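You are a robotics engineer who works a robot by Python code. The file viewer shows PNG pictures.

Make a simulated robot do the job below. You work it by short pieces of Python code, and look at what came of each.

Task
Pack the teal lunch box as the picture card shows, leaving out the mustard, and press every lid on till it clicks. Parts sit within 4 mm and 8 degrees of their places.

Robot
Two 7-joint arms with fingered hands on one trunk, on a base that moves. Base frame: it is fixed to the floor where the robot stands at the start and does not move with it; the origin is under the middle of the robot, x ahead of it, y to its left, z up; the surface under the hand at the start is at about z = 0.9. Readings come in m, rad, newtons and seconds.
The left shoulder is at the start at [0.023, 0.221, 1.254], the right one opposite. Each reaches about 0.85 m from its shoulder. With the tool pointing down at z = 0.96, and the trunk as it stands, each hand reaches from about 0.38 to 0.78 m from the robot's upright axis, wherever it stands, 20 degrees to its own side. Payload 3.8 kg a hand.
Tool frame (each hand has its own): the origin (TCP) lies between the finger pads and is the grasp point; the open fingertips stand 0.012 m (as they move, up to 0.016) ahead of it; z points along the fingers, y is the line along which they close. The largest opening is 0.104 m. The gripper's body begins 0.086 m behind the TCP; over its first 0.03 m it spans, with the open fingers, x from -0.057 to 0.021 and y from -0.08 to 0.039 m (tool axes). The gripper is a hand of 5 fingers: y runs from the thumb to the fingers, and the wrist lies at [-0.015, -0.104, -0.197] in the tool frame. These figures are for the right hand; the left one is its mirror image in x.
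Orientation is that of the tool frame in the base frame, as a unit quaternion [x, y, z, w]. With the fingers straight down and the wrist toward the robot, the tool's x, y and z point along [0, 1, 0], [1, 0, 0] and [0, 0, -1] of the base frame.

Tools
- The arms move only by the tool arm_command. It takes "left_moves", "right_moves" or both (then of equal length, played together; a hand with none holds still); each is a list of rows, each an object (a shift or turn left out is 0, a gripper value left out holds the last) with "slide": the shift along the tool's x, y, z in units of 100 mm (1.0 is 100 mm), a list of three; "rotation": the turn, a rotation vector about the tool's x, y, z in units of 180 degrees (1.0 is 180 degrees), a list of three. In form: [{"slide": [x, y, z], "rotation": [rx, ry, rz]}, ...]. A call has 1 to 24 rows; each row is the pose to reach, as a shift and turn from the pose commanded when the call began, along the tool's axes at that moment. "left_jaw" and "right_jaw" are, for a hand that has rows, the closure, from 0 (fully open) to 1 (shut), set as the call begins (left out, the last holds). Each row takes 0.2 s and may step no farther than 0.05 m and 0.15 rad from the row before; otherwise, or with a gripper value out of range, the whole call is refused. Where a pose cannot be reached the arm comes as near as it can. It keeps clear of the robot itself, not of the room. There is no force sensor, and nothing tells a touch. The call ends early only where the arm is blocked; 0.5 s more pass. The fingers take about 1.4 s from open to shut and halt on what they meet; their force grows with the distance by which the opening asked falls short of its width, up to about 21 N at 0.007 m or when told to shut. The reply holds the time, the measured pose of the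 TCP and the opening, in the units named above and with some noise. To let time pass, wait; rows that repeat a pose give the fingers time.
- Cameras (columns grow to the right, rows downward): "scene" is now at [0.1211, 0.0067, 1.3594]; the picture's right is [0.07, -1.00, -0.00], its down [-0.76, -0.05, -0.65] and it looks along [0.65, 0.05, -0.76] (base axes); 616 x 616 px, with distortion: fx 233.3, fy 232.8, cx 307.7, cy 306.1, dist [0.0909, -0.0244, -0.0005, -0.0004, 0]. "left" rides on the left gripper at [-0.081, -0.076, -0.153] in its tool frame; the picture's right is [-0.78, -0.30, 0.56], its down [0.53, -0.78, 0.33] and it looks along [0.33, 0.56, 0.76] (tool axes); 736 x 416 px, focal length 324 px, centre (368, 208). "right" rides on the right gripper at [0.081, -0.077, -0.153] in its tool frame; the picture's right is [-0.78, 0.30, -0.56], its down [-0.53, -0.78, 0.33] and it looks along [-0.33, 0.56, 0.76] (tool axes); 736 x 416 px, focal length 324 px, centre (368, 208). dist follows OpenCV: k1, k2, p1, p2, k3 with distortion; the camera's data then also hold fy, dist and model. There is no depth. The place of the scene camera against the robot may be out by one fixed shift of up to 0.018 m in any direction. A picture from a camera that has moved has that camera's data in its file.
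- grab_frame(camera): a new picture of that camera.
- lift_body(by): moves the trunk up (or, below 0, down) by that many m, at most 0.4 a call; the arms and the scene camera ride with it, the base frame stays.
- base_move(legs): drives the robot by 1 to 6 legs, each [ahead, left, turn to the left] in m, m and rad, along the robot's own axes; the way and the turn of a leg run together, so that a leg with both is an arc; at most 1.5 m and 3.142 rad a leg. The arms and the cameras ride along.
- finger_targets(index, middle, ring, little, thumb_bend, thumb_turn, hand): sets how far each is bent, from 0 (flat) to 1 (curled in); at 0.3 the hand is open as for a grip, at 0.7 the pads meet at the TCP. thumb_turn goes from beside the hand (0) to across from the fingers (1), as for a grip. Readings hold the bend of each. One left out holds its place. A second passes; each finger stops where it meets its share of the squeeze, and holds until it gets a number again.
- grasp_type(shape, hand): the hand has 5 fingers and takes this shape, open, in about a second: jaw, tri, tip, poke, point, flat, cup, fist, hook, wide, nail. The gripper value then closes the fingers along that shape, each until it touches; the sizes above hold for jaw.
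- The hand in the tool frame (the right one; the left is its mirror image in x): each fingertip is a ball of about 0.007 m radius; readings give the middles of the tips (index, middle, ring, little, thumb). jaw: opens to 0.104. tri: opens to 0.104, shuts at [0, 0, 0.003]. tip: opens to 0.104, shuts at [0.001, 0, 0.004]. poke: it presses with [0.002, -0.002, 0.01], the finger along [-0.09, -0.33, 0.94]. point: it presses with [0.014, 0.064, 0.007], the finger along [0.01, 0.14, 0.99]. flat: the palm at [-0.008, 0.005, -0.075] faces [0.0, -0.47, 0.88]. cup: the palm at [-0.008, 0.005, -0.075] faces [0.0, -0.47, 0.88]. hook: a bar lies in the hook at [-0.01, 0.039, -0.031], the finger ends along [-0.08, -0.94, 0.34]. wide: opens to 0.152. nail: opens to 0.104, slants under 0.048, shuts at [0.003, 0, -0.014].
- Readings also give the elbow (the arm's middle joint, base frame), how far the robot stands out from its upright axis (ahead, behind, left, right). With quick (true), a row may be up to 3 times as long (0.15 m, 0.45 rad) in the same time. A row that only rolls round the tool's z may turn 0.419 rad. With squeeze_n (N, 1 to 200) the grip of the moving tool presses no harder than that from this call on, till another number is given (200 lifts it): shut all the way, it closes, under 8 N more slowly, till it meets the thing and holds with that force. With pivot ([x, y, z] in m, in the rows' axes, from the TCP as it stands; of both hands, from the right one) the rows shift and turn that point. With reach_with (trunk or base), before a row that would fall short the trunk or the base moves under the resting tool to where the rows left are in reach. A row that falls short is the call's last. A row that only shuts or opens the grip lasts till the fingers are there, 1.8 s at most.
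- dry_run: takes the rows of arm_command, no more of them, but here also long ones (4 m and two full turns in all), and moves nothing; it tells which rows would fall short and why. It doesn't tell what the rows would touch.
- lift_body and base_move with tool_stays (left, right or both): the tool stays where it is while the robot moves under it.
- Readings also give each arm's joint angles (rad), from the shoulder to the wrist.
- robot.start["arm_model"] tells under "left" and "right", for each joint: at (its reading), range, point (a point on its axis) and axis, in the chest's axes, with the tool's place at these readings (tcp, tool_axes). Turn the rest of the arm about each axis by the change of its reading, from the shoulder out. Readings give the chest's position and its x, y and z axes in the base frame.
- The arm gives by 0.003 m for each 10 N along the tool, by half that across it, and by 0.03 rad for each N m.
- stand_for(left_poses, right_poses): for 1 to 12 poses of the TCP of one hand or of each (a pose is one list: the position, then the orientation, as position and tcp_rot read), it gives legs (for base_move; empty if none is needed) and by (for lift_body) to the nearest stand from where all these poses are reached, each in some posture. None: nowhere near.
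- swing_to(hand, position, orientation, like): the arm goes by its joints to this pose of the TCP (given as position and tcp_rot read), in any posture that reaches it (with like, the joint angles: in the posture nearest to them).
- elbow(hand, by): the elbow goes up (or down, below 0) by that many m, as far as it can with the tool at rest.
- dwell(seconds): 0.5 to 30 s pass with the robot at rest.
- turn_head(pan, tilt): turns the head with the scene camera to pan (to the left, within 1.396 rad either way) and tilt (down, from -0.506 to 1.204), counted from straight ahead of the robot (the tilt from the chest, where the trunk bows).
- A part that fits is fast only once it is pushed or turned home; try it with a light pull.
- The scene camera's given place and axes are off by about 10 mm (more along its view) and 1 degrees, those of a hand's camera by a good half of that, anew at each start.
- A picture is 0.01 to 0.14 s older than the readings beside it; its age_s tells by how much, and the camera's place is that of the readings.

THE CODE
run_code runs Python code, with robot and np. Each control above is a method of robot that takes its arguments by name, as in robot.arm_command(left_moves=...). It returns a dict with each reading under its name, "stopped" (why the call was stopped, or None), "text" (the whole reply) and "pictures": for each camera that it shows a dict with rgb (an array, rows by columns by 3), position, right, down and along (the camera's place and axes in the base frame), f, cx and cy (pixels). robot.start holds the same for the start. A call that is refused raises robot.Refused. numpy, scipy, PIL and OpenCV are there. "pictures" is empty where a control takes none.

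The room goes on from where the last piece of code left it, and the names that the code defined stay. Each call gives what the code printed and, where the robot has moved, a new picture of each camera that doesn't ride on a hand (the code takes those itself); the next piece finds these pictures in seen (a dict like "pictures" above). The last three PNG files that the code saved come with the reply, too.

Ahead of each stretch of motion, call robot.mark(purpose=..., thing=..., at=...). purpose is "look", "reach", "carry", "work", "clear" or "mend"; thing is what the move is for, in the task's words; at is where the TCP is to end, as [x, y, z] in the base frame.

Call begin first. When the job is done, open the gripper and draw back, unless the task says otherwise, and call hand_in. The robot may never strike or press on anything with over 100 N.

Request:
begin()

```text
The code runs in /workdir/runs/start0.
time: 0.0
left_position: [0.5111, 0.2572, 1.2224]
left_tcp_rot: [0.707, 0.707, -0.001, 0.0]
left_grip_width: 0.1035
left_shape: jaw
left_bend: [0.3, 0.3, 0.3, 0.3, 0.3, 0.97]
left_fingertips: [[-0.0064, 0.0582, 0.003], [0.0113, 0.0587, 0.0038], [0.0284, 0.0599, -0.0005], [0.0431, 0.0567, -0.019], [0.0004, -0.0587, 0.0008]]
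left_joint angles: [1.15, 0.749, -0.422, 1.85, 0.897, -1.906, 0.529]
left_elbow: [0.2349, 0.4113, 1.179]
right_position: [0.4902, -0.245, 1.1744]
right_tcp_rot: [0.707, 0.707, 0.0, 0.0]
right_grip_width: 0.1039
right_shape: jaw
right_bend: [0.3, 0.3, 0.3, 0.3, 0.3, 0.97]
right_fingertips: [[0.0063, 0.0581, 0.0038], [-0.011, 0.0593, 0.0035], [-0.0276, 0.0593, -0.0005], [-0.0431, 0.0569, -0.0194], [0.0008, -0.059, 0.0023]]
right_joint angles: [0.876, 0.567, -0.202, 2.014, 0.658, -2.007, 0.438]
right_elbow: [0.2269, -0.3701, 1.1063]
trunk travel left (down, up): [-0.326, 0.13]
robot x, y, heading: [0.0009, -0.0018, -0.004]
stands out: [0.587, 0.316, 0.49, 0.447]
chest position: [-0.0168, -0.0001, 1.2549]
chest axes: [[0.9989, 0.0, -0.0464], [0.0, 1.0, 0.0], [0.0464, 0.0, 0.9989]]
head pan, tilt: [0.066, 0.815]
at 0 s; pictures: scene
```

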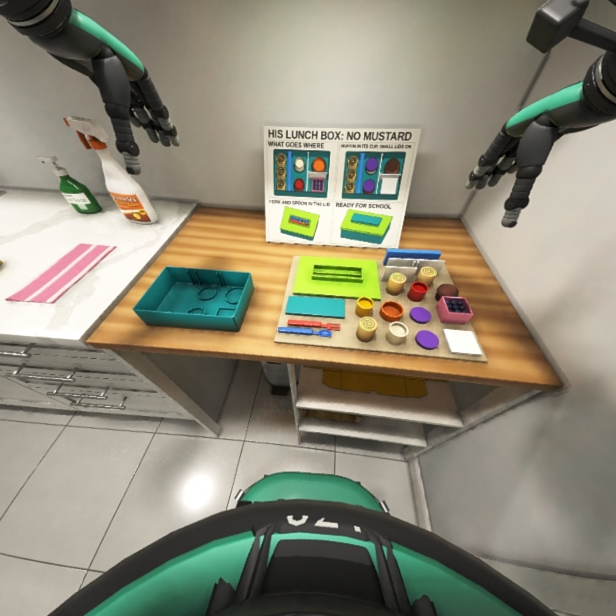

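```python
from PIL import Image
import cv2
print(robot.start.keys())
print(robot.start['text'] if 'text' in robot.start else '')
print(robot.start['arm_model'])
p=robot.start['pictures']['scene']
print({k:v for k,v in p.items() if k!='rgb'})
im=Image.fromarray(p['rgb'])
im.crop((250,115,430,255)).resize((1260,980),Image.LANCZOS).save('card.png')
L=robot.grab_frame(camera='left'); R=robot.grab_frame(camera='right')
print(L.keys())
Image.fromarray(np.vstack([L['pictures']['left']['rgb'],R['pictures']['right']['rgb']])).save('h.png')
im.crop((260,235,500,375)).resize((1440,840),Image.LANCZOS).save('mat.png')
```

```text
dict_keys(['stopped', 'text', 'time', 'left_position', 'left_tcp_rot', 'left_grip_width', 'left_shape', 'left_bend', 'left_fingertips', 'left_joint angles', 'left_elbow', 'right_position', 'right_tcp_rot', 'right_grip_width', 'right_shape', 'right_bend', 'right_fingertips', 'right_joint angles', 'right_elbow', 'trunk travel left (down, up)', 'robot x, y, heading', 'stands out', 'chest position', 'chest axes', 'head pan, tilt', 'pictures', 'arm_model'])
time: 0.0
left_position: [0.5111, 0.2572, 1.2224]
left_tcp_rot: [0.707, 0.707, -0.001, 0.0]
left_grip_width: 0.1035
left_shape: jaw
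left_bend: [0.3, 0.3, 0.3, 0.3, 0.3, 0.97]
left_fingertips: [[-0.0064, 0.0582, 0.003], [0.0113, 0.0587, 0.0038], [0.0284, 0.0599, -0.0005], [0.0431, 0.0567, -0.019], [0.0004, -0.0587, 0.0008]]
left_joint angles: [1.15, 0.749, -0.422, 1.85, 0.897, -1.906, 0.529]
left_elbow: [0.2349, 0.4113, 1.179]
right_position: [0.4902, -0.245, 1.1744]
right_tcp_rot: [0.707, 0.707, 0.0, 0.0]
right_grip_width: 0.1039
right_shape: jaw
right_bend: [0.3, 0.3, 0.3, 0.3, 0.3, 0.97]
right_fingertips: [[0.0063, 0.0581, 0.0038], [-0.011, 0.0593, 0.0035], [-0.0276, 0.0593, -0.0005], [-0.0431, 0.0569, -0.0194], [0.0008, -0.059, 0.0023]]
right_joint angles: [0.876, 0.567, -0.202, 2.014, 0.658, -2.007, 0.438]
right_elbow: [0.2269, -0.3701, 1.1063]
trunk travel left (down, up): [-0.326, 0.13]
robot x, y, heading: [0.0009, -0.0018, -0.004]
stands out: [0.587, 0.316, 0.49, 0.447]
chest position: [-0.0168, -0.0001, 1.2549]
chest axes: [[0.9989, 0.0, -0.0464], [0.0, 1.0, 0.0], [0.0464, 0.0, 0.9989]]
head pan, tilt: [0.066, 0.815]
{'left': {'at': [1.14947, 0.74962, -0.4215, 1.8504, 0.89762, -1.9052, 0.52796], 'range': [[-1.15192, 2.96706], [-0.40143, 2.56563], [-2.56563, 2.56563], [0.03491, 2.51327], [-2.86234, 2.86234], [-2.00713, 2.00713], [-3.00197, 3.00197]], 'point': [[0.0397, 0.1521, 0.0003], [0.0397, 0.2211, 0.0003], [0.0982, 0.2808, -0.026], [0.2533, 0.4112, -0.0659], [0.3214, 0.3782, 0.0127], [0.4148, 0.272, 0.1852], [0.4499, 0.272, 0.1428]], 'axis': [[0.0, -1.0, 0.0], [0.4088, 0.0, 0.9126], [-0.668, -0.6813, 0.2992], [0.4001, -0.6679, -0.6275], [-0.4186, 0.4759, -0.7735], [-0.3879, -0.8638, -0.3215], [-0.6382, 0.0001, 0.7699]], 'slides': [False, False, False, False, False, False, False], 'tcp': [0.5282, 0.257, -0.007], 'tool_axes': [[0.0001, 1.0, 0.0], [0.9989, -0.0001, 0.0464], [0.0464, 0.0, -0.9989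]]}, 'right': {'at': [0.87703, 0.56706, -0.20263, 2.01463, 0.65799, -2.0073, 0.43755], 'range': [[-1.15192, 2.96706], [-0.40143, 2.56563], [-2.56563, 2.56563], [0.03491, 2.51327], [-2.86234, 2.86234], [-2.00713, 2.00713], [-3.00197, 3.00197]], 'point': [[0.0397, -0.1521, 0.0002], [0.0397, -0.2211, 0.0002], [0.0965, -0.2682, -0.047], [0.2501, -0.373, -0.137], [0.3144, -0.3449, -0.0536], [0.3952, -0.2592, 0.1359], [0.4303, -0.2592, 0.0935]], 'axis': [[0.0, -1.0, 0.0], [-0.6393, 0.0, -0.769], [0.6486, -0.5372, -0.5392], [-0.276, -0.8262, 0.4912], [0.3621, 0.384, 0.8494], [0.3262, -0.9058, 0.2704], [0.6382, 0.0, -0.7699]], 'slides': [False, False, False, False, False, False, False], 'tcp': [0.5087, -0.2442, -0.0563], 'tool_axes': [[0.0001, 1.0, 0.0], [0.9989, -0.0001, 0.0464], [0.0464, 0.0, -0.9989]]}}
{'position': array([0.1211, 0.0067, 1.3594]), 'right': array([ 0.0657, -0.9978, -0.003 ]), 'down': array([-0.7575, -0.0479, -0.6511]), 'along': array([ 0.6495,  0.0451, -0.759 ]), 'f': 233.3, 'cx': 307.7, 'cy': 306.1, 'fy': 232.8, 'dist': array([ 0.0909, -0.0244, -0.0005, -0.0004,  0.    ]), 'model': 'radial', 'age_s': 0.04}
dict_keys(['stopped', 'text', 'taken', 'pictures'])
at 0 s; pictures: card.png, h.png, mat.png
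```

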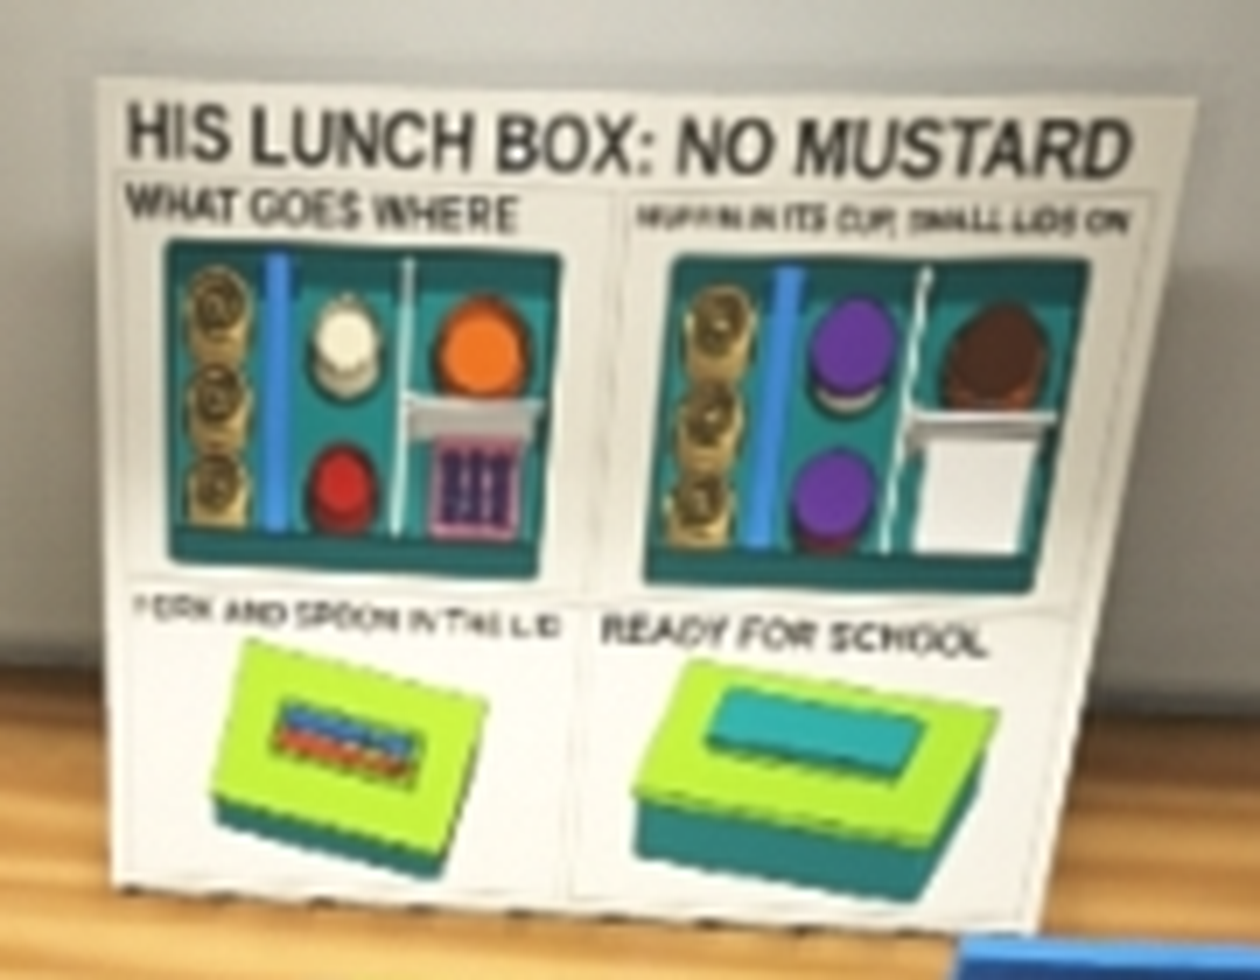

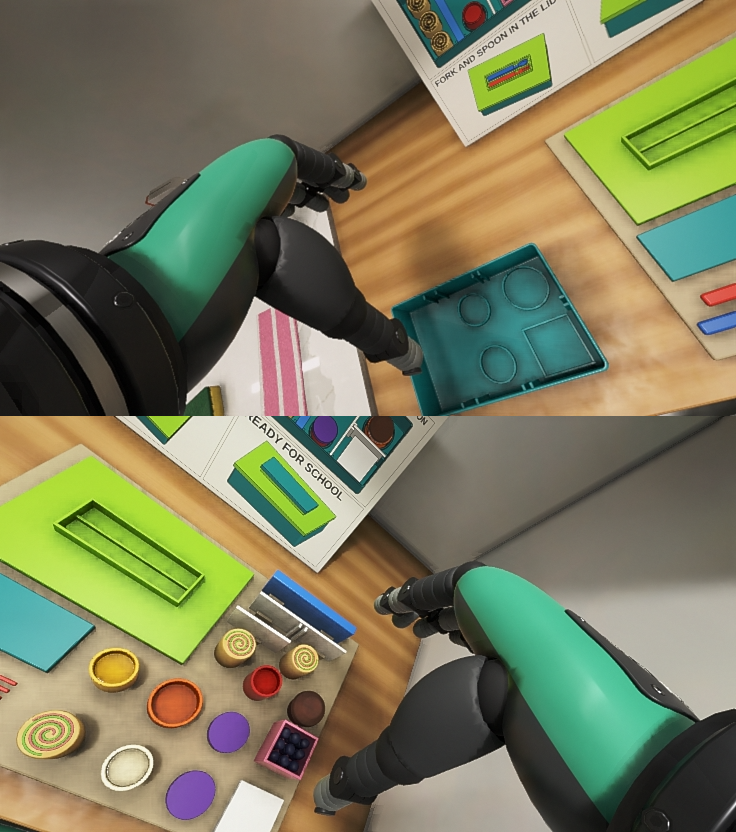

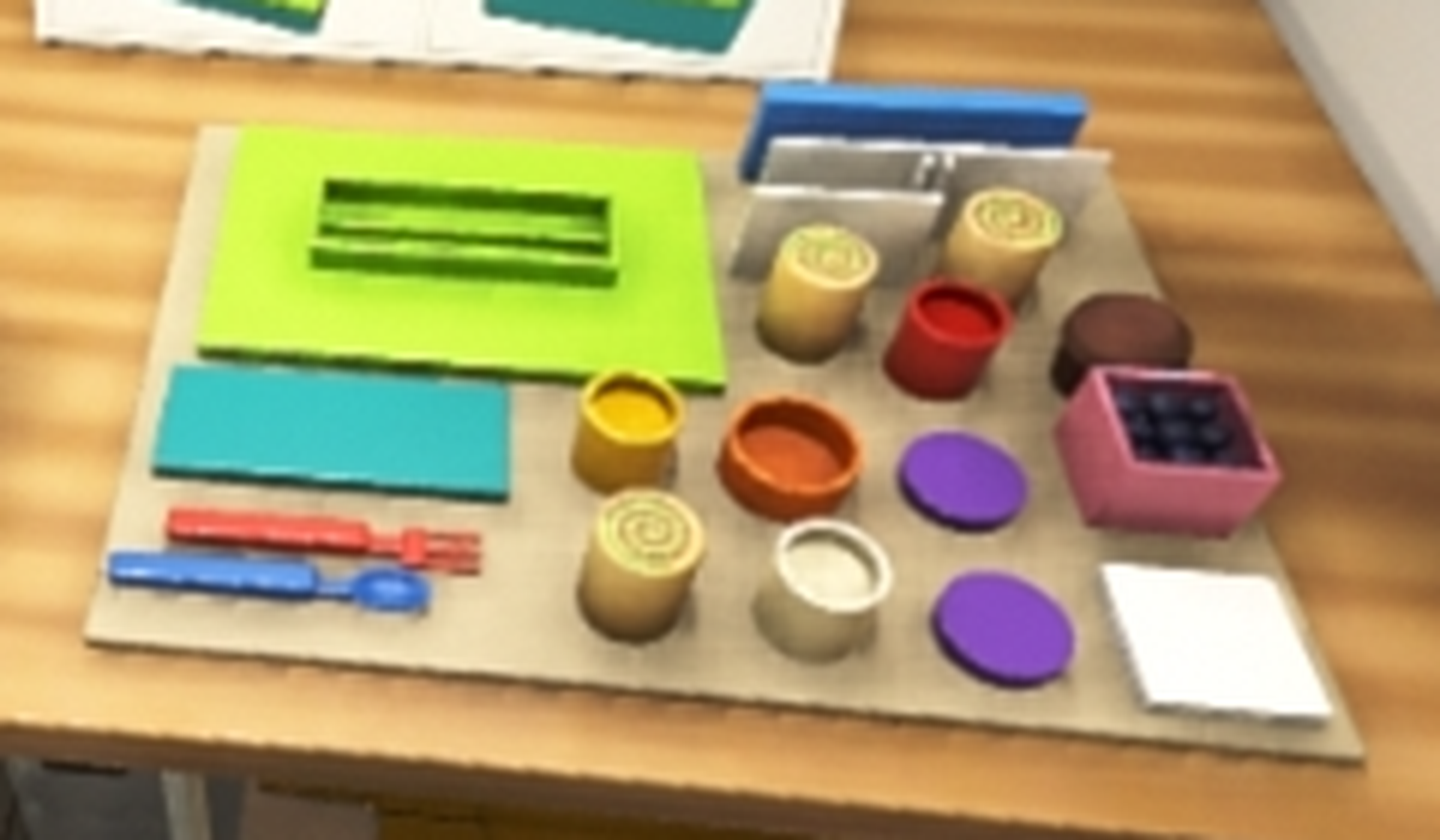

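```python
import time
pl=L['pictures']['left']; pr=R['pictures']['right']; ps=robot.start['pictures']['scene']
for q in (pl,pr): print({k:v for k,v in q.items() if k!='rgb'})
def crop(p,box,s,name,grid=None):
    im=Image.fromarray(p['rgb'] if isinstance(p,dict) else p).crop(box)
    im=im.resize((int(im.width*s),int(im.height*s)),Image.BICUBIC)
    a=np.array(im).copy()
    if grid:
        for x in range((box[0]//grid+1)*grid,box[2],grid):
            X=int((x-box[0]+.5)*s); cv2.line(a,(X,0),(X,8),(255,255,255),1); cv2.putText(a,str(x),(X-12,22),0,0.4,(255,0,255),1)
        for y in range((box[1]//grid+1)*grid,box[3],grid):
            Y=int((y-box[1]+.5)*s); cv2.line(a,(0,Y),(8,Y),(255,255,255),1); cv2.putText(a,str(y),(10,Y+4),0,0.4,(255,0,255),1)
    Image.fromarray(a).save(name)
crop(pl,(380,230,620,416),6,'a.png',20)
crop(pr,(190,140,370,416),5,'b.png',20)
crop(pl,(370,0,620,150),6,'c.png',20)
```

```text
{'position': array([0.436 , 0.1758, 1.3752]), 'right': array([-0.2968, -0.7755, -0.5572]), 'down': array([-0.7769,  0.5354, -0.3314]), 'along': array([ 0.5552,  0.3345, -0.7615]), 'f': 323.7, 'cx': 368.0, 'cy': 208.0, 'age_s': 0.022}
{'position': array([ 0.4121, -0.1611,  1.3284]), 'right': array([ 0.2979, -0.7755,  0.5567]), 'down': array([-0.7764, -0.5361, -0.3313]), 'along': array([ 0.5554, -0.3336, -0.7618]), 'f': 323.7, 'cx': 368.0, 'cy': 208.0, 'age_s': 0.039}
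at 0 s; pictures: a.png, b.png, c.png
```

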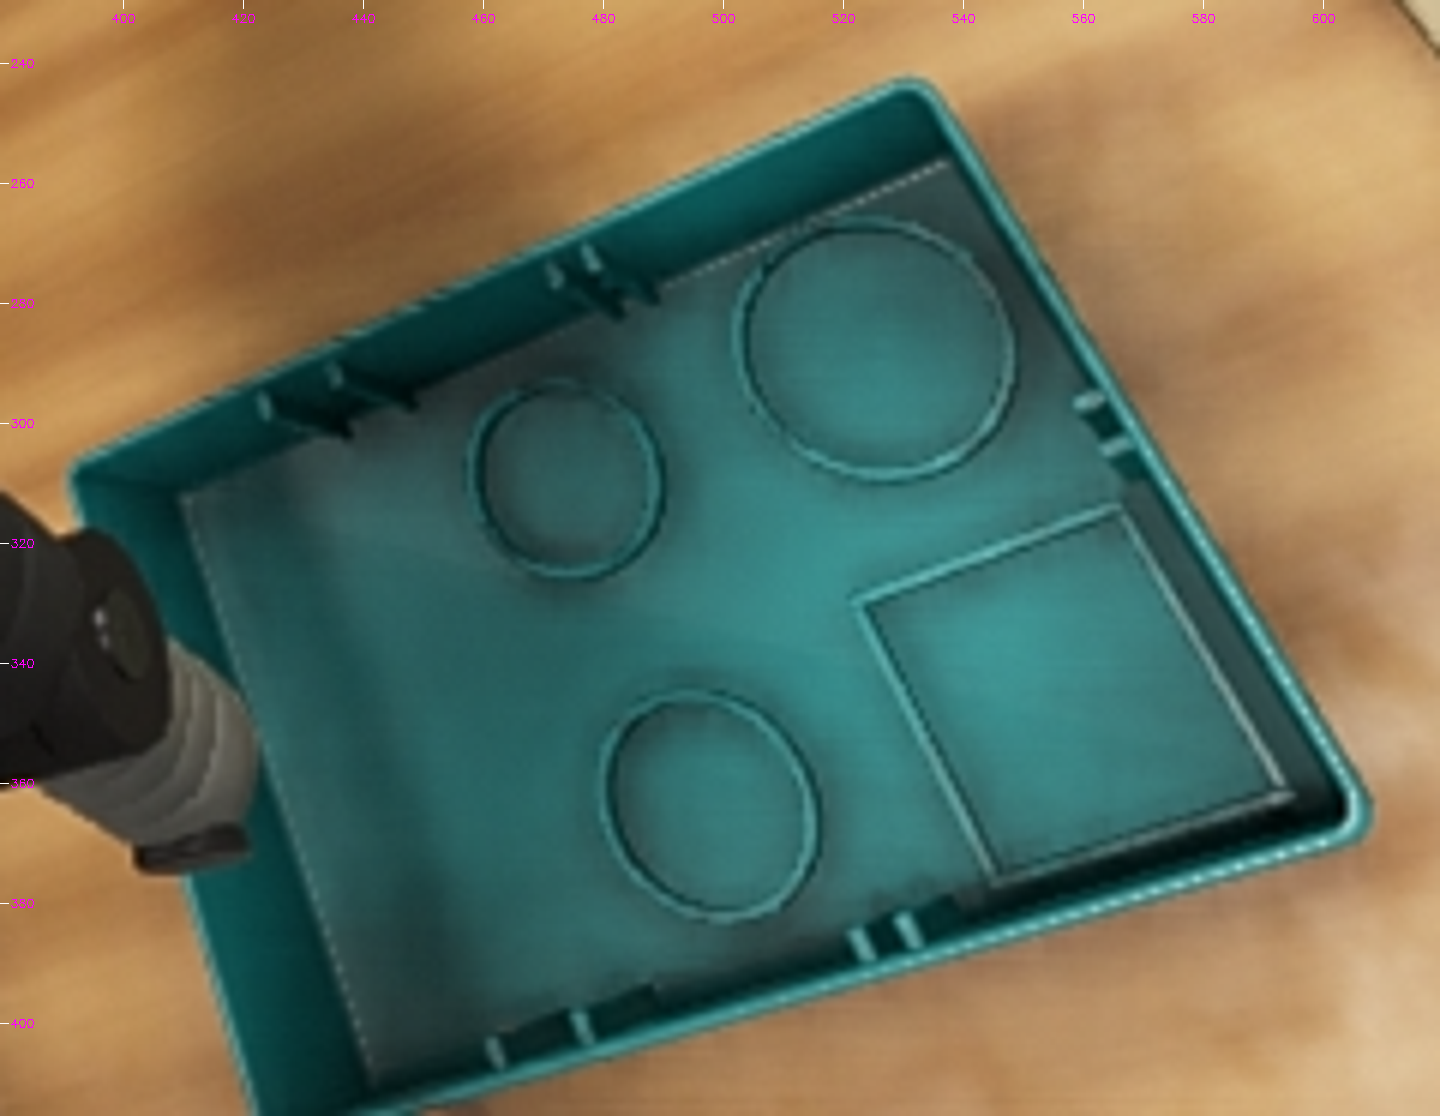

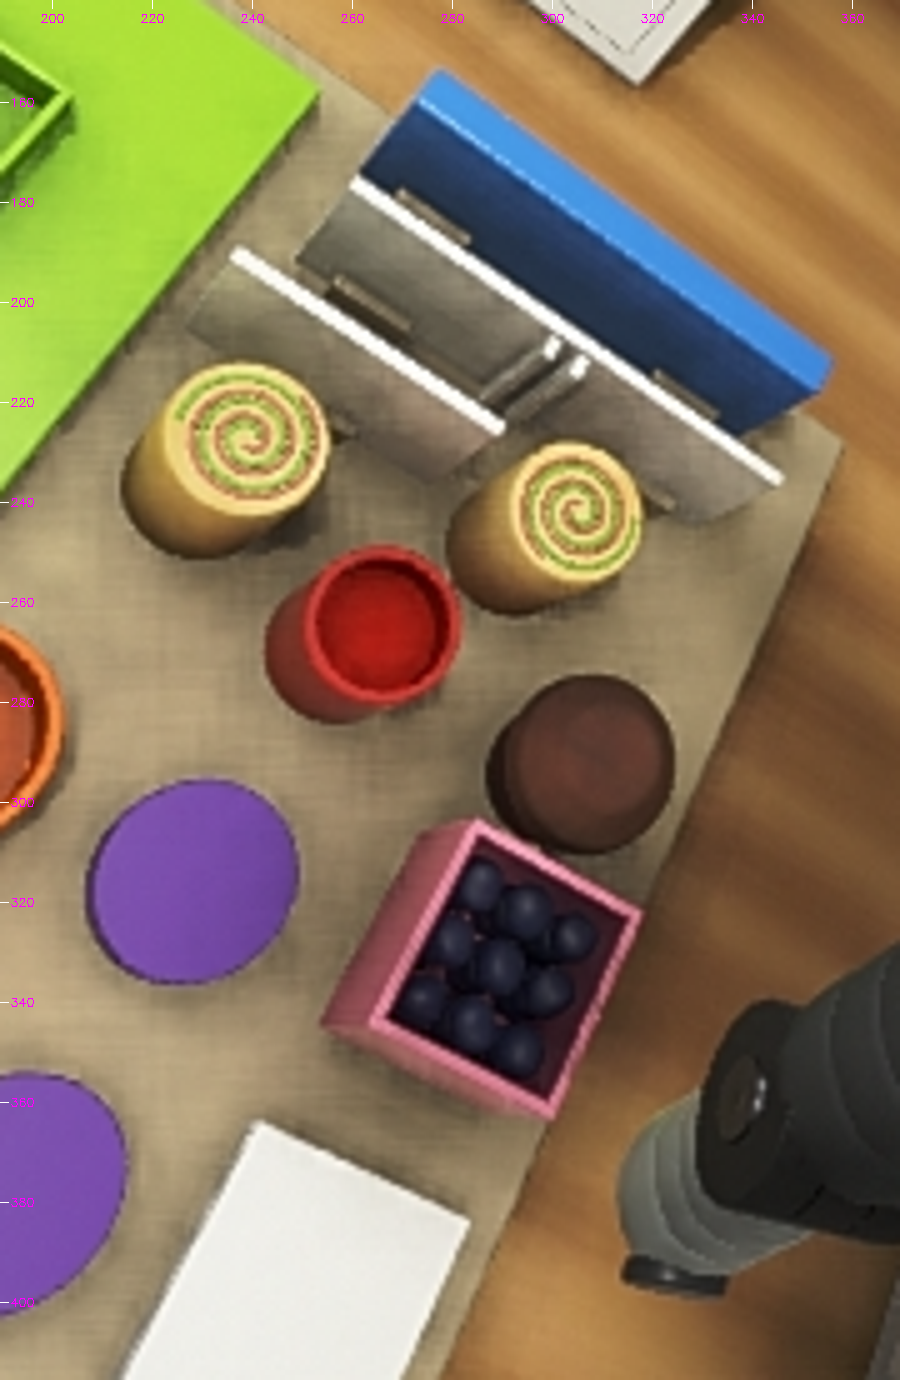

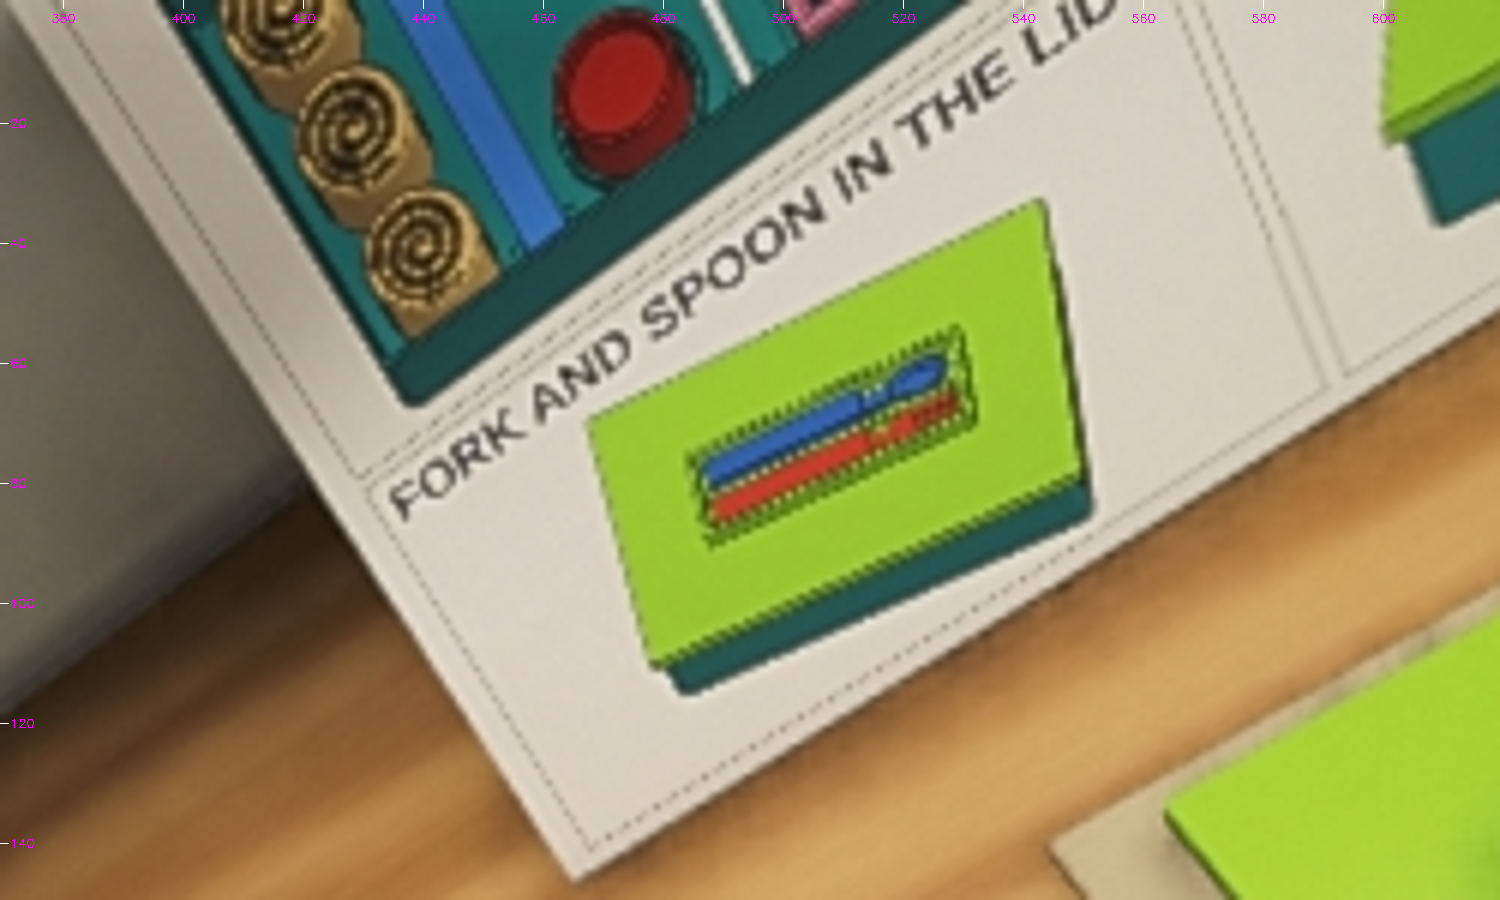

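```python
from scipy.spatial.transform import Rotation as Rot
from scipy.optimize import least_squares
import pickle
np.set_printoptions(precision=4,suppress=True,linewidth=160)
def grab(cam,n=4):
    ps_=[robot.grab_frame(camera=cam)['pictures'][cam] for i in range(n)]
    p=dict(ps_[-1]); p['rgb']=np.clip(np.mean([q['rgb'].astype(float) for q in ps_],0)+.5,0,255).astype(np.uint8)
    for k in ('position','right','down','along'): p[k]=np.mean([q[k] for q in ps_],0)
    p['spread']=np.std([q['position'] for q in ps_],0); p['cam']=cam
    return p
def camR(p):
    M=np.stack([p['right'],p['down'],p['along']],1); u,s,vt=np.linalg.svd(M); return u@vt
def proj(p,X):
    X=np.atleast_2d(np.array(X,float)); c=(X-p['position'])@camR(p)
    x=c[:,0]/c[:,2]; y=c[:,1]/c[:,2]
    if p.get('dist') is not None:
        k1,k2,p1,p2,k3=p['dist']; r2=x*x+y*y; f=1+k1*r2+k2*r2**2+k3*r2**3
        x,y=x*f+2*p1*x*y+p2*(r2+2*x*x), y*f+p1*(r2+2*y*y)+2*p2*x*y
    return np.stack([p['f']*x+p['cx'],p.get('fy',p['f'])*y+p['cy']],1)
def ray(p,u,v):
    x=(u-p['cx'])/p['f']; y=(v-p['cy'])/p.get('fy',p['f'])
    if p.get('dist') is not None:
        k1,k2,p1,p2,k3=p['dist']; x0,y0=x,y
        for i in range(30):
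            r2=x*x+y*y; f=1+k1*r2+k2*r2**2+k3*r2**3
            x,y=(x0-2*p1*x*y-p2*(r2+2*x*x))/f,(y0-p1*(r2+2*y*y)-2*p2*x*y)/f
    d=camR(p)@np.array([x,y,1.]); return d/np.linalg.norm(d)
def onz(p,u,v,z):
    d=ray(p,u,v); return p['position']+d*(z-p['position'][2])/d[2]
def tri(obs):
    A=np.zeros((3,3)); b=np.zeros(3)
    for p,u,v in obs:
        d=ray(p,u,v); M=np.eye(3)-np.outer(d,d); A+=M; b+=M@p['position']
    X=np.linalg.solve(A,b)
    return X,[ (proj(p,X)[0]-[u,v]).round(1).tolist() for p,u,v in obs]
def ortho(p,z,xr,yr,res=0.0005,name=None,grid=0.02,marks=None):
    # picture: up = +x, left = +y
    xs=np.arange(xr[1],xr[0],-res); ys=np.arange(yr[1],yr[0],-res)
    Y,X=np.meshgrid(ys,xs); P=np.stack([X.ravel(),Y.ravel(),np.full(X.size,z)],1)
    uv=proj(p,P).astype(np.float32)
    a=cv2.remap(p['rgb'],uv[:,0].reshape(X.shape),uv[:,1].reshape(X.shape),cv2.INTER_CUBIC).copy()
    if grid:
        o=a.copy()
        for x in np.arange(np.ceil(xr[0]/grid)*grid,xr[1],grid):
            r=int(round((xr[1]-x)/res)); cv2.line(o,(0,r),(o.shape[1],r),(255,255,255),1)
        for y in np.arange(np.ceil(yr[0]/grid)*grid,yr[1],grid):
            c=int(round((yr[1]-y)/res)); cv2.line(o,(c,0),(c,o.shape[0]),(255,255,255),1)
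        a=cv2.addWeighted(a,.75,o,.25,0)
        for x in np.arange(np.ceil(xr[0]/grid)*grid,xr[1],grid):
            r=int(round((xr[1]-x)/res)); cv2.putText(a,'%.0f'%(x*1000),(2,r-2),0,0.4,(255,0,255),1)
        for y in np.arange(np.ceil(yr[0]/grid)*grid,yr[1],grid):
            c=int(round((yr[1]-y)/res)); cv2.putText(a,'%.0f'%(y*1000),(c-12,12),0,0.4,(255,0,255),1)
    if name: Image.fromarray(a).save(name)
    return a
S0=grab('scene',8); L0=grab('left',8); R0=grab('right',8)
print(S0['spread'],L0['spread'],R0['spread'])
crop(S0,(260,235,500,375),6,'a.png',10)
crop(R0,(0,20,270,416),3.5,'b.png',20)
crop(S0,(125,255,265,345),10,'c.png',10)
```

```text
[0. 0. 0.] [0. 0. 0.] [0. 0. 0.]
at 0 s; pictures: a.png, b.png, c.png
```

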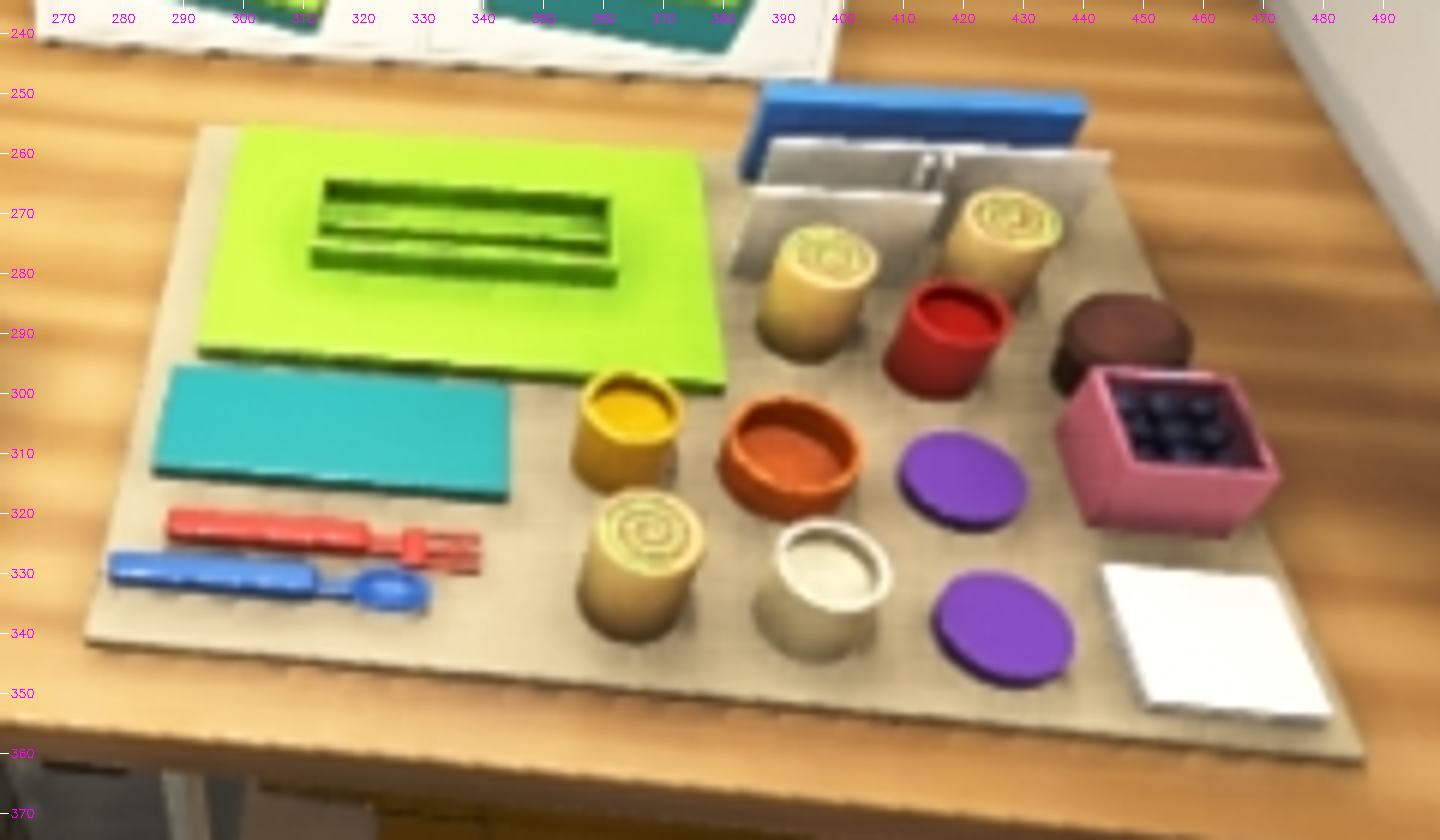

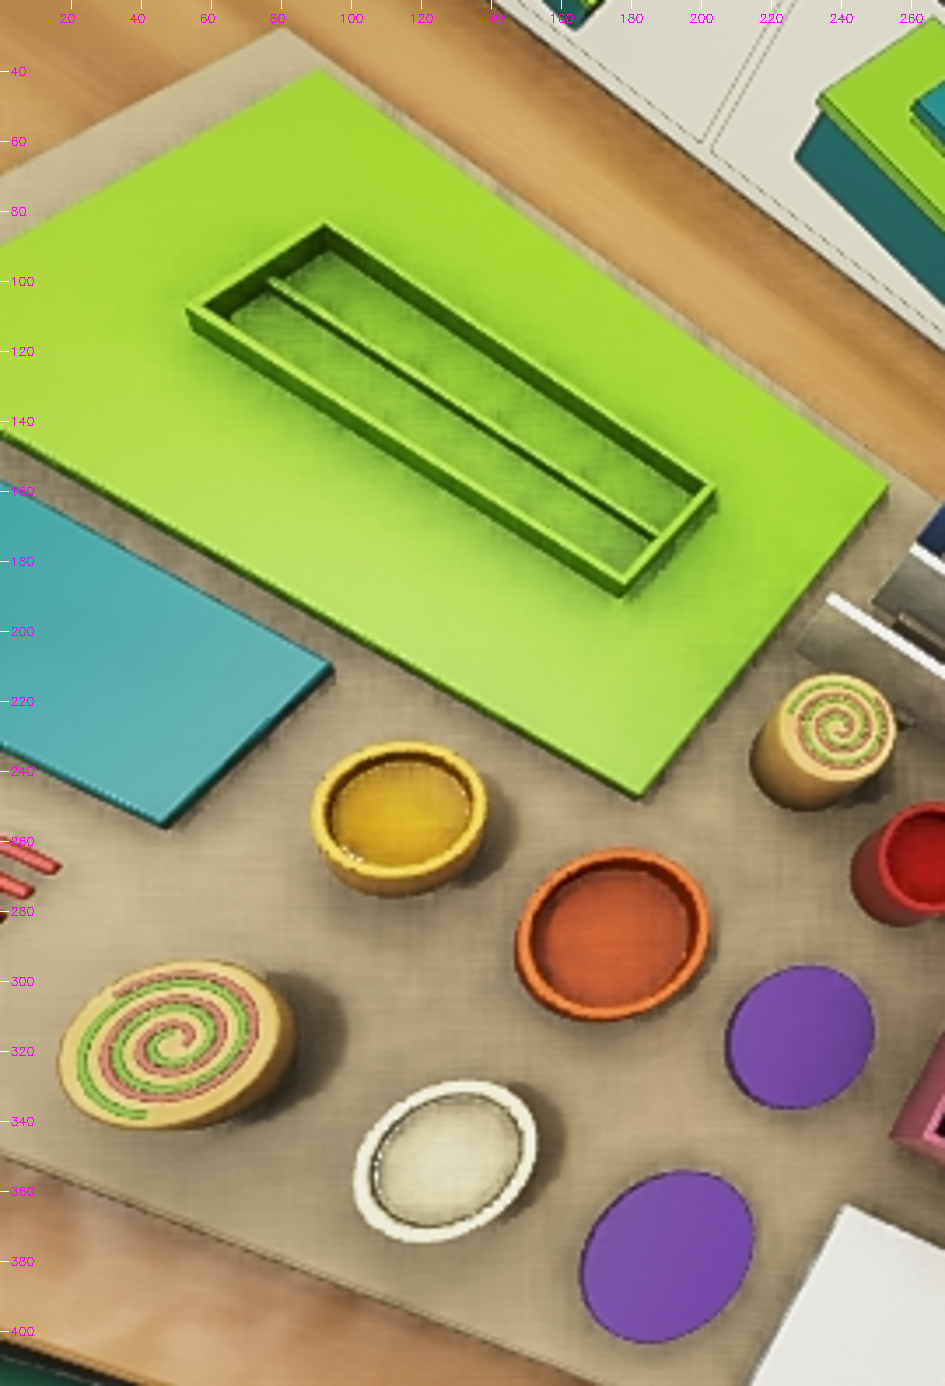

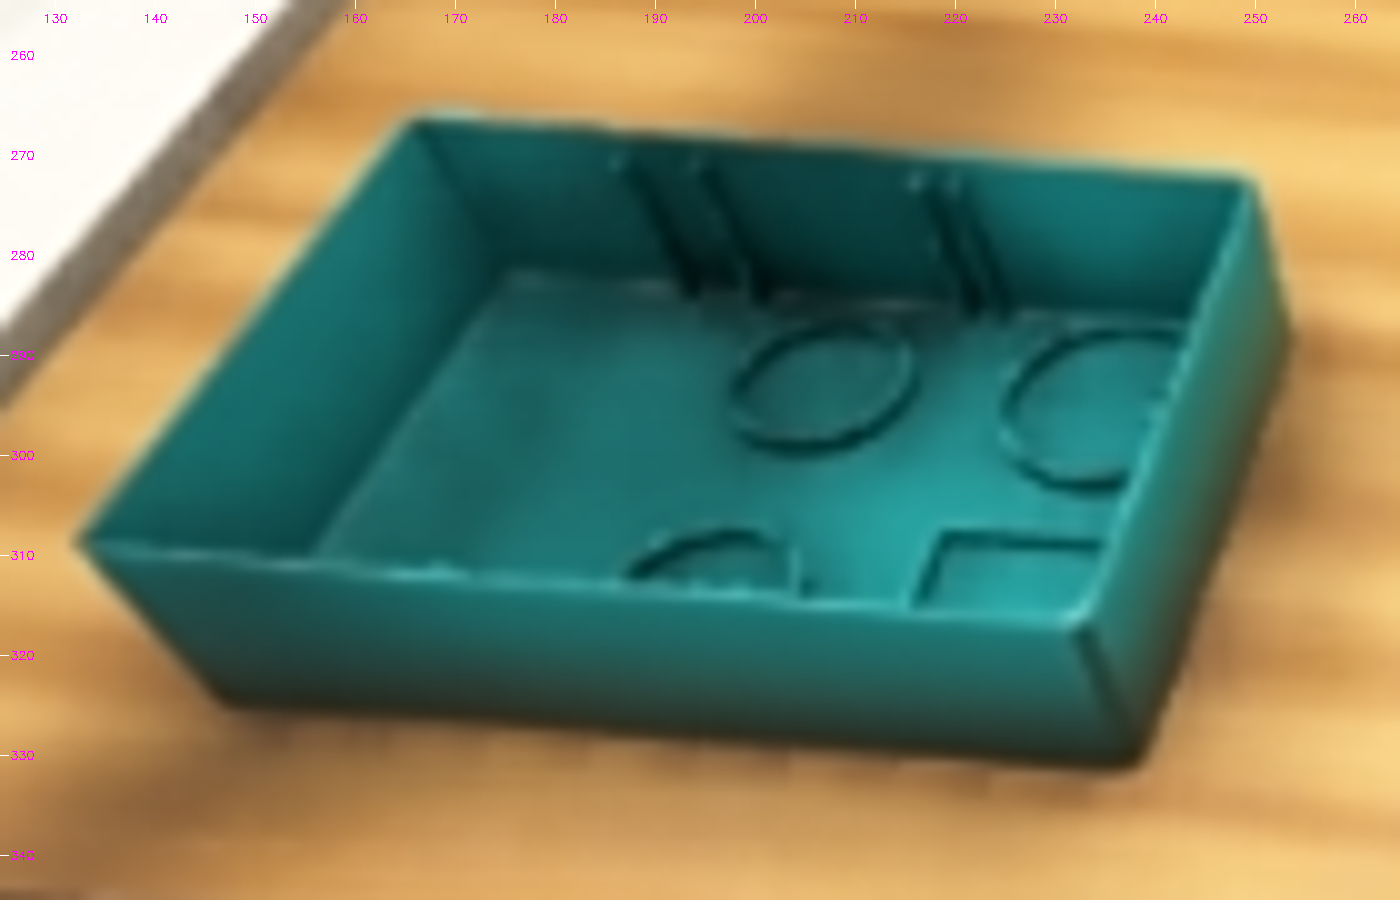

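```python
sA=lambda X,Y:(260+X/6-.5,235+Y/6-.5)
rB=lambda X,Y:(X/3.5-.5,20+Y/3.5-.5)
rb0=lambda X,Y:(190+X/5-.5,140+Y/5-.5)
sC=lambda X,Y:(125+X/10-.5,255+Y/10-.5)
la0=lambda X,Y:(380+X/6-.5,230+Y/6-.5)
lc0=lambda X,Y:(370+X/6-.5,Y/6-.5)
pts={
'lidFL':[(S0,*sA(242,128)),(R0,*rB(320,69)),(L0,*lc0(1166,812))],
'matFL':[(S0,*sA(200,126)),(R0,*rB(283,28)),(L0,*lc0(1050,845))],
'lidFR':[(S0,*sA(700,153)),(R0,*rB(889,484))],
'lidNR':[(S0,*sA(725,381)),(R0,*rB(640,792))],
'trayFL':[(S0,*sA(323,178)),(R0,*rB(326,221))],
'trayFR':[(S0,*sA(612,196)),(R0,*rB(716,487))],
'trayNR':[(S0,*sA(617,263)),(R0,*rB(622,587))],
'trayNL':[(S0,*sA(311,246)),(R0,*rB(187,310))],
'covFR':[(S0,*sA(511,381)),(R0,*rB(330,663))],
'covNR':[(S0,*sA(508,493)),(R0,*rB(165,822))],
'w1':[(S0,*sA(650,530)),(R0,*rB(175,1044))],
'w2':[(S0,*sA(828,257)),(R0,*rb0(247,438))],
'w3':[(S0,*sA(1016,216)),(R0,*rb0(578,511))],
'red':[(S0,*sA(960,313)),(R0,*rb0(384,626))],
'mayo':[(S0,*sA(833,566)),(R0,*rB(445,1161))],
'must':[(S0,*sA(632,407)),(R0,*rB(399,810))],
'cup':[(S0,*sA(794,443)),(R0,*rB(614,931))],
'pl1':[(S0,*sA(965,477)),(R0,*rb0(195,880))],
'pl2':[(S0,*sA(1005,625)),(R0,*rB(668,1256))],
'muf':[(S0,*sA(1128,330)),(R0,*rb0(590,760))],
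'tubFL':[(S0,*sA(1093,369)),(R0,*rb0(476,820))],
'tubFR':[(S0,*sA(1236,375)),(R0,*rb0(641,912))],
'tubNR':[(S0,*sA(1281,475)),(R0,*rb0(553,1118))],
'tubNL':[(S0,*sA(1130,467)),(R0,*rb0(370,1024))],
'wlFL':[(S0,*sA(1103,565)),(R0,*rb0(258,1122))],
'wlFR':[(S0,*sA(1273,575)),(R0,*rb0(470,1221))],
'iceFL':[(S0,*sA(766,81)),(R0,*rb0(442,69))],
'iceFR':[(S0,*sA(1083,97)),(R0,*rb0(833,360))],
'ldL':[(S0,*sA(772,141)),(R0,*rb0(353,181))],
'ldR':[(S0,*sA(1110,156)),(R0,*rb0(781,481))],
'sdL':[(S0,*sA(754,190)),(R0,*rb0(234,252))],
'sdR':[(S0,*sA(943,198)),(R0,*rb0(503,430))],
'boxFL':[(S0,*sC(408,120)),(L0,*la0(72,470))],
'boxFR':[(S0,*sC(1252,178)),(L0,*la0(918,80))],
'boxNR':[(S0,*sC(1085,617)),(L0,*la0(1368,828))],
'floorFL':[(S0,*sC(505,273)),(L0,*la0(183,500))],
'ringF':[(S0,*sC(825,385)),(L0,*la0(567,478))],
'sqFL':[(S0,*sC(940,532)),(L0,*la0(856,602))],
}
for k,o in pts.items():
    X,e=tri(o); print(k,X,e)
```

```text
lidFL [0.6734 0.0659 0.9354] [[0.5, 0.6], [-1.1, -1.8], [-0.2, -0.3]]
matFL [0.6854 0.0868 0.9268] [[0.9, 0.5], [-1.0, -2.6], [-0.5, 0.9]]
lidFR [ 0.6549 -0.1492  0.9446] [[0.7, 0.5], [-0.7, -1.6]]
lidNR [ 0.5146 -0.1429  0.9412] [[0.6, 0.4], [-0.8, -1.4]]
trayFL [0.62   0.0238 0.95  ] [[0.6, 0.7], [-1.1, -2.6]]
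trayFR [ 0.6122 -0.1051  0.9521] [[0.9, 0.7], [-1.1, -2.5]]
trayNR [ 0.5638 -0.1031  0.9563] [[1.1, 0.8], [-1.5, -3.0]]
trayNL [0.5729 0.0262 0.9508] [[0.8, 0.8], [-1.6, -3.2]]
covFR [ 0.5077 -0.0581  0.9421] [[0.8, 0.6], [-1.4, -2.4]]
covNR [ 0.456  -0.0555  0.9352] [[0.7, 0.5], [-1.2, -2.0]]
w1 [ 0.4129 -0.0974  0.9735] [[0.9, 0.5], [-1.5, -2.3]]
w2 [ 0.5499 -0.1789  0.9775] [[0.8, 0.4], [-0.9, -1.7]]
w3 [ 0.5713 -0.2512  0.9839] [[0.4, 0.1], [-0.4, -0.7]]
red [ 0.5305 -0.2265  0.9689] [[0.6, 0.2], [-0.6, -0.9]]
mayo [ 0.4097 -0.1584  0.9641] [[0.4, 0.2], [-0.5, -0.8]]
must [ 0.4772 -0.0991  0.964 ] [[0.8, 0.5], [-1.2, -2.1]]
cup [ 0.4743 -0.1598  0.9521] [[0.5, 0.3], [-0.6, -1.1]]
pl1 [ 0.471  -0.2227  0.9417] [[0.1, 0.0], [-0.1, -0.1]]
pl2 [ 0.4068 -0.2207  0.9399] [[-0.1, -0.0], [0.1, 0.1]]
muf [ 0.5254 -0.2847  0.9684] [[0.0, 0.0], [-0.0, -0.1]]
tubFL [ 0.5013 -0.2647  0.9711] [[0.3, 0.1], [-0.3, -0.4]]
tubFR [ 0.4983 -0.3093  0.9742] [[-0.5, -0.1], [0.5, 0.6]]
tubNR [ 0.4533 -0.3087  0.9724] [[-0.5, -0.1], [0.5, 0.6]]
tubNL [ 0.456  -0.2637  0.9695] [[-0.0, -0.0], [0.0, 0.0]]
wlFL [ 0.4338 -0.2593  0.9416] [[-0.3, -0.1], [0.3, 0.4]]
wlFR [ 0.4314 -0.3113  0.9447] [[-0.7, -0.2], [0.7, 0.9]]
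iceFL [ 0.6563 -0.1696  0.9832] [[0.9, 0.6], [-0.9, -2.3]]
iceFR [ 0.6449 -0.2949  0.9878] [[0.4, 0.1], [-0.4, -0.6]]
ldL [ 0.6164 -0.1669  0.9815] [[1.0, 0.6], [-1.0, -2.3]]
ldR [ 0.6049 -0.294   0.9882] [[0.5, 0.1], [-0.5, -0.7]]
sdL [ 0.5846 -0.1548  0.9811] [[0.9, 0.5], [-1.0, -2.0]]
sdR [ 0.5789 -0.2257  0.9852] [[0.7, 0.3], [-0.7, -1.3]]
boxFL [0.564  0.3829 0.9698] [[4.2, -0.3], [-3.9, 5.2]]
boxFR [0.5538 0.1775 0.9738] [[1.1, -0.4], [-1.3, 2.1]]
boxNR [0.4206 0.185  0.9656] [[0.9, -0.3], [-1.2, 1.7]]
floorFL [0.56   0.3795 0.9222] [[3.6, -0.5], [-3.3, 4.5]]
ringF [0.5268 0.2883 0.9206] [[2.3, -0.5], [-2.3, 3.4]]
sqFL [0.4818 0.2462 0.9182] [[2.1, -0.6], [-2.2, 3.3]]
at 0 s; pictures: none, as the robot has not moved
```

```python
g=robot.grab_frame(camera='right'); print(g['text'],g['taken'])
AM=robot.start['arm_model']
CH_p=np.array(robot.start['chest position']); CH_R=np.array(robot.start['chest axes']).T
def fk(side,q,chp=None,chR=None):
    m=AM[side]; chp=CH_p if chp is None else chp; chR=CH_R if chR is None else chR
    R=np.eye(3); t=np.zeros(3); P=[]
    for i in range(7):
        a=np.array(m['axis'][i]); a=a/np.linalg.norm(a); p=np.array(m['point'][i]); P.append(R@p+t)
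        Ri=Rot.from_rotvec(a*(q[i]-m['at'][i])).as_matrix()
        t=R@(p-Ri@p)+t; R=R@Ri
    tcp=R@np.array(m['tcp'])+t; TR=R@np.array(m['tool_axes']).T
    return chR@tcp+chp, chR@TR, np.array(P)@chR.T+chp
R_DOWN=np.array([[0,1,0],[1,0,0],[0,0,-1.]])
def Rz(d): return Rot.from_euler('z',d,degrees=True).as_matrix()
def ori(yaw,tx=0,ty=0): return Rz(yaw)@R_DOWN@Rot.from_euler('xy',[tx,ty],degrees=True).as_matrix()
def ik(side,p,R,q0,chp=None,w=0.01):
    lo,hi=np.array(AM[side]['range']).T; q0=np.clip(q0,lo+1e-3,hi-1e-3)
    def f(q):
        a,B,_=fk(side,q,chp); return np.r_[(a-p)*10,Rot.from_matrix(B@R.T).as_rotvec()*2,w*(q-q0)]
    s=least_squares(f,q0,bounds=(lo,hi)); r=s.fun
    return s.x,np.linalg.norm(r[:3])/10,np.linalg.norm(r[3:6])/2,np.min(np.minimum(s.x-lo,hi-s.x))
print(fk('right',robot.start['right_joint angles'])[:2])
for n,uv in dict(nr=(567,387),fr=(462,217),nl=(87,343),fl=(195,205),cardBL=(266,241),cardBR=(398,248),spray=(140,220),soap=(88,210)).items(): print(n,onz(S0,*uv,0.925))
q0=np.array(robot.start['right_joint angles'])
for dy in (0,0.15):
  for p in [(0.41,-0.1,0.97),(0.41,-0.29,0.95),(0.65,-0.23,0.98),(0.52,0.21,0.97),(0.45,0.21,1.03),(0.45,0.35,0.97),(0.53,0.35,1.03)]:
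    out=[]
    for yaw in (-45,0,45,90,135):
        q,e1,e2,mg=ik('right',np.array(p),ori(yaw),q0,CH_p+[0,dy,0]); el=fk('right',q,CH_p+[0,dy,0])[2][3]
        out.append('%d:%s m%.2f ey%.2f'%(yaw,'ok' if e1<1e-3 and e2<5e-3 else 'NO',mg,el[1]))
    print(dy,p,out)
```

```text
taken 
(array([ 0.4888, -0.2445,  1.1746]), array([[ 0.001 ,  1.    , -0.0009],
       [ 1.    , -0.001 ,  0.001 ],
       [ 0.001 , -0.0009, -1.    ]]))
nr [ 0.3316 -0.4419  0.925 ]
fr [ 0.928  -0.4686  0.925 ]
nl [0.3638 0.4793 0.925 ]
fl [0.9623 0.484  0.925 ]
cardBL [0.7579 0.1832 0.925 ]
cardBR [ 0.7434 -0.2268  0.925 ]
spray [0.8398 0.6226 0.925 ]
soap [0.8835 0.8217 0.925 ]
0 (0.41, -0.1, 0.97) ['-45:ok m0.00 ey-0.18', '0:ok m0.23 ey-0.35', '45:ok m0.32 ey-0.37', '90:ok m0.27 ey-0.33', '135:ok m0.00 ey-0.32']
0 (0.41, -0.29, 0.95) ['-45:ok m0.15 ey-0.38', '0:ok m0.23 ey-0.37', '45:ok m0.40 ey-0.37', '90:ok m0.08 ey-0.38', '135:ok m0.00 ey-0.42']
0 (0.65, -0.23, 0.98) ['-45:ok m0.40 ey-0.28', '0:ok m0.69 ey-0.32', '45:ok m0.63 ey-0.31', '90:NO m0.16 ey-0.27', '135:NO m0.16 ey-0.25']
0 (0.52, 0.21, 0.97) ['-45:NO m0.00 ey-0.08', '0:ok m0.00 ey-0.08', '45:ok m0.12 ey-0.12', '90:ok m0.00 ey-0.09', '135:NO m0.00 ey-0.08']
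0 (0.45, 0.21, 1.03) ['-45:NO m0.00 ey-0.08', '0:ok m0.03 ey-0.09', '45:ok m0.19 ey-0.14', '90:ok m0.11 ey-0.12', '135:NO m0.00 ey-0.08']
0 (0.45, 0.35, 0.97) ['-45:NO m0.00 ey-0.08', '0:NO m0.00 ey-0.08', '45:NO m0.00 ey-0.08', '90:NO m0.00 ey-0.08', '135:NO m0.00 ey-0.08']
0 (0.53, 0.35, 1.03) ['-45:NO m0.00 ey-0.08', '0:NO m0.00 ey-0.08', '45:NO m0.00 ey-0.08', '90:NO m0.00 ey-0.08', '135:NO m0.00 ey-0.08']
0.15 (0.41, -0.1, 0.97) ['-45:ok m0.02 ey-0.22', '0:ok m0.18 ey-0.24', '45:ok m0.38 ey-0.22', '90:ok m0.08 ey-0.22', '135:ok m0.00 ey-0.26']
0.15 (0.41, -0.29, 0.95) ['-45:ok m0.38 ey-0.22', '0:ok m0.50 ey-0.21', '45:ok m0.24 ey-0.24', '90:ok m0.00 ey-0.28', '135:ok m0.00 ey-0.31']
0.15 (0.65, -0.23, 0.98) ['-45:ok m0.55 ey-0.19', '0:ok m0.77 ey-0.22', '45:ok m0.39 ey-0.19', '90:NO m0.16 ey-0.18', '135:NO m0.16 ey-0.16']
0.15 (0.52, 0.21, 0.97) ['-45:ok m0.05 ey0.02', '0:ok m0.39 ey-0.05', '45:ok m0.51 ey-0.08', '90:ok m0.38 ey-0.05', '135:NO m0.07 ey0.03']
0.15 (0.45, 0.21, 1.03) ['-45:ok m0.00 ey-0.05', '0:ok m0.12 ey-0.06', '45:ok m0.42 ey-0.10', '90:ok m0.32 ey-0.08', '135:ok m0.00 ey-0.02']
0.15 (0.45, 0.35, 0.97) ['-45:NO m0.00 ey0.07', '0:ok m0.09 ey0.04', '45:ok m0.25 ey-0.00', '90:ok m0.16 ey0.02', '135:NO m0.00 ey0.07']
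0.15 (0.53, 0.35, 1.03) ['-45:NO m0.00 ey0.07', '0:ok m0.00 ey0.06', '45:ok m0.12 ey0.03', '90:ok m0.00 ey0.06', '135:NO m0.00 ey0.07']
at 0 s; pictures: none, as the robot has not moved
```

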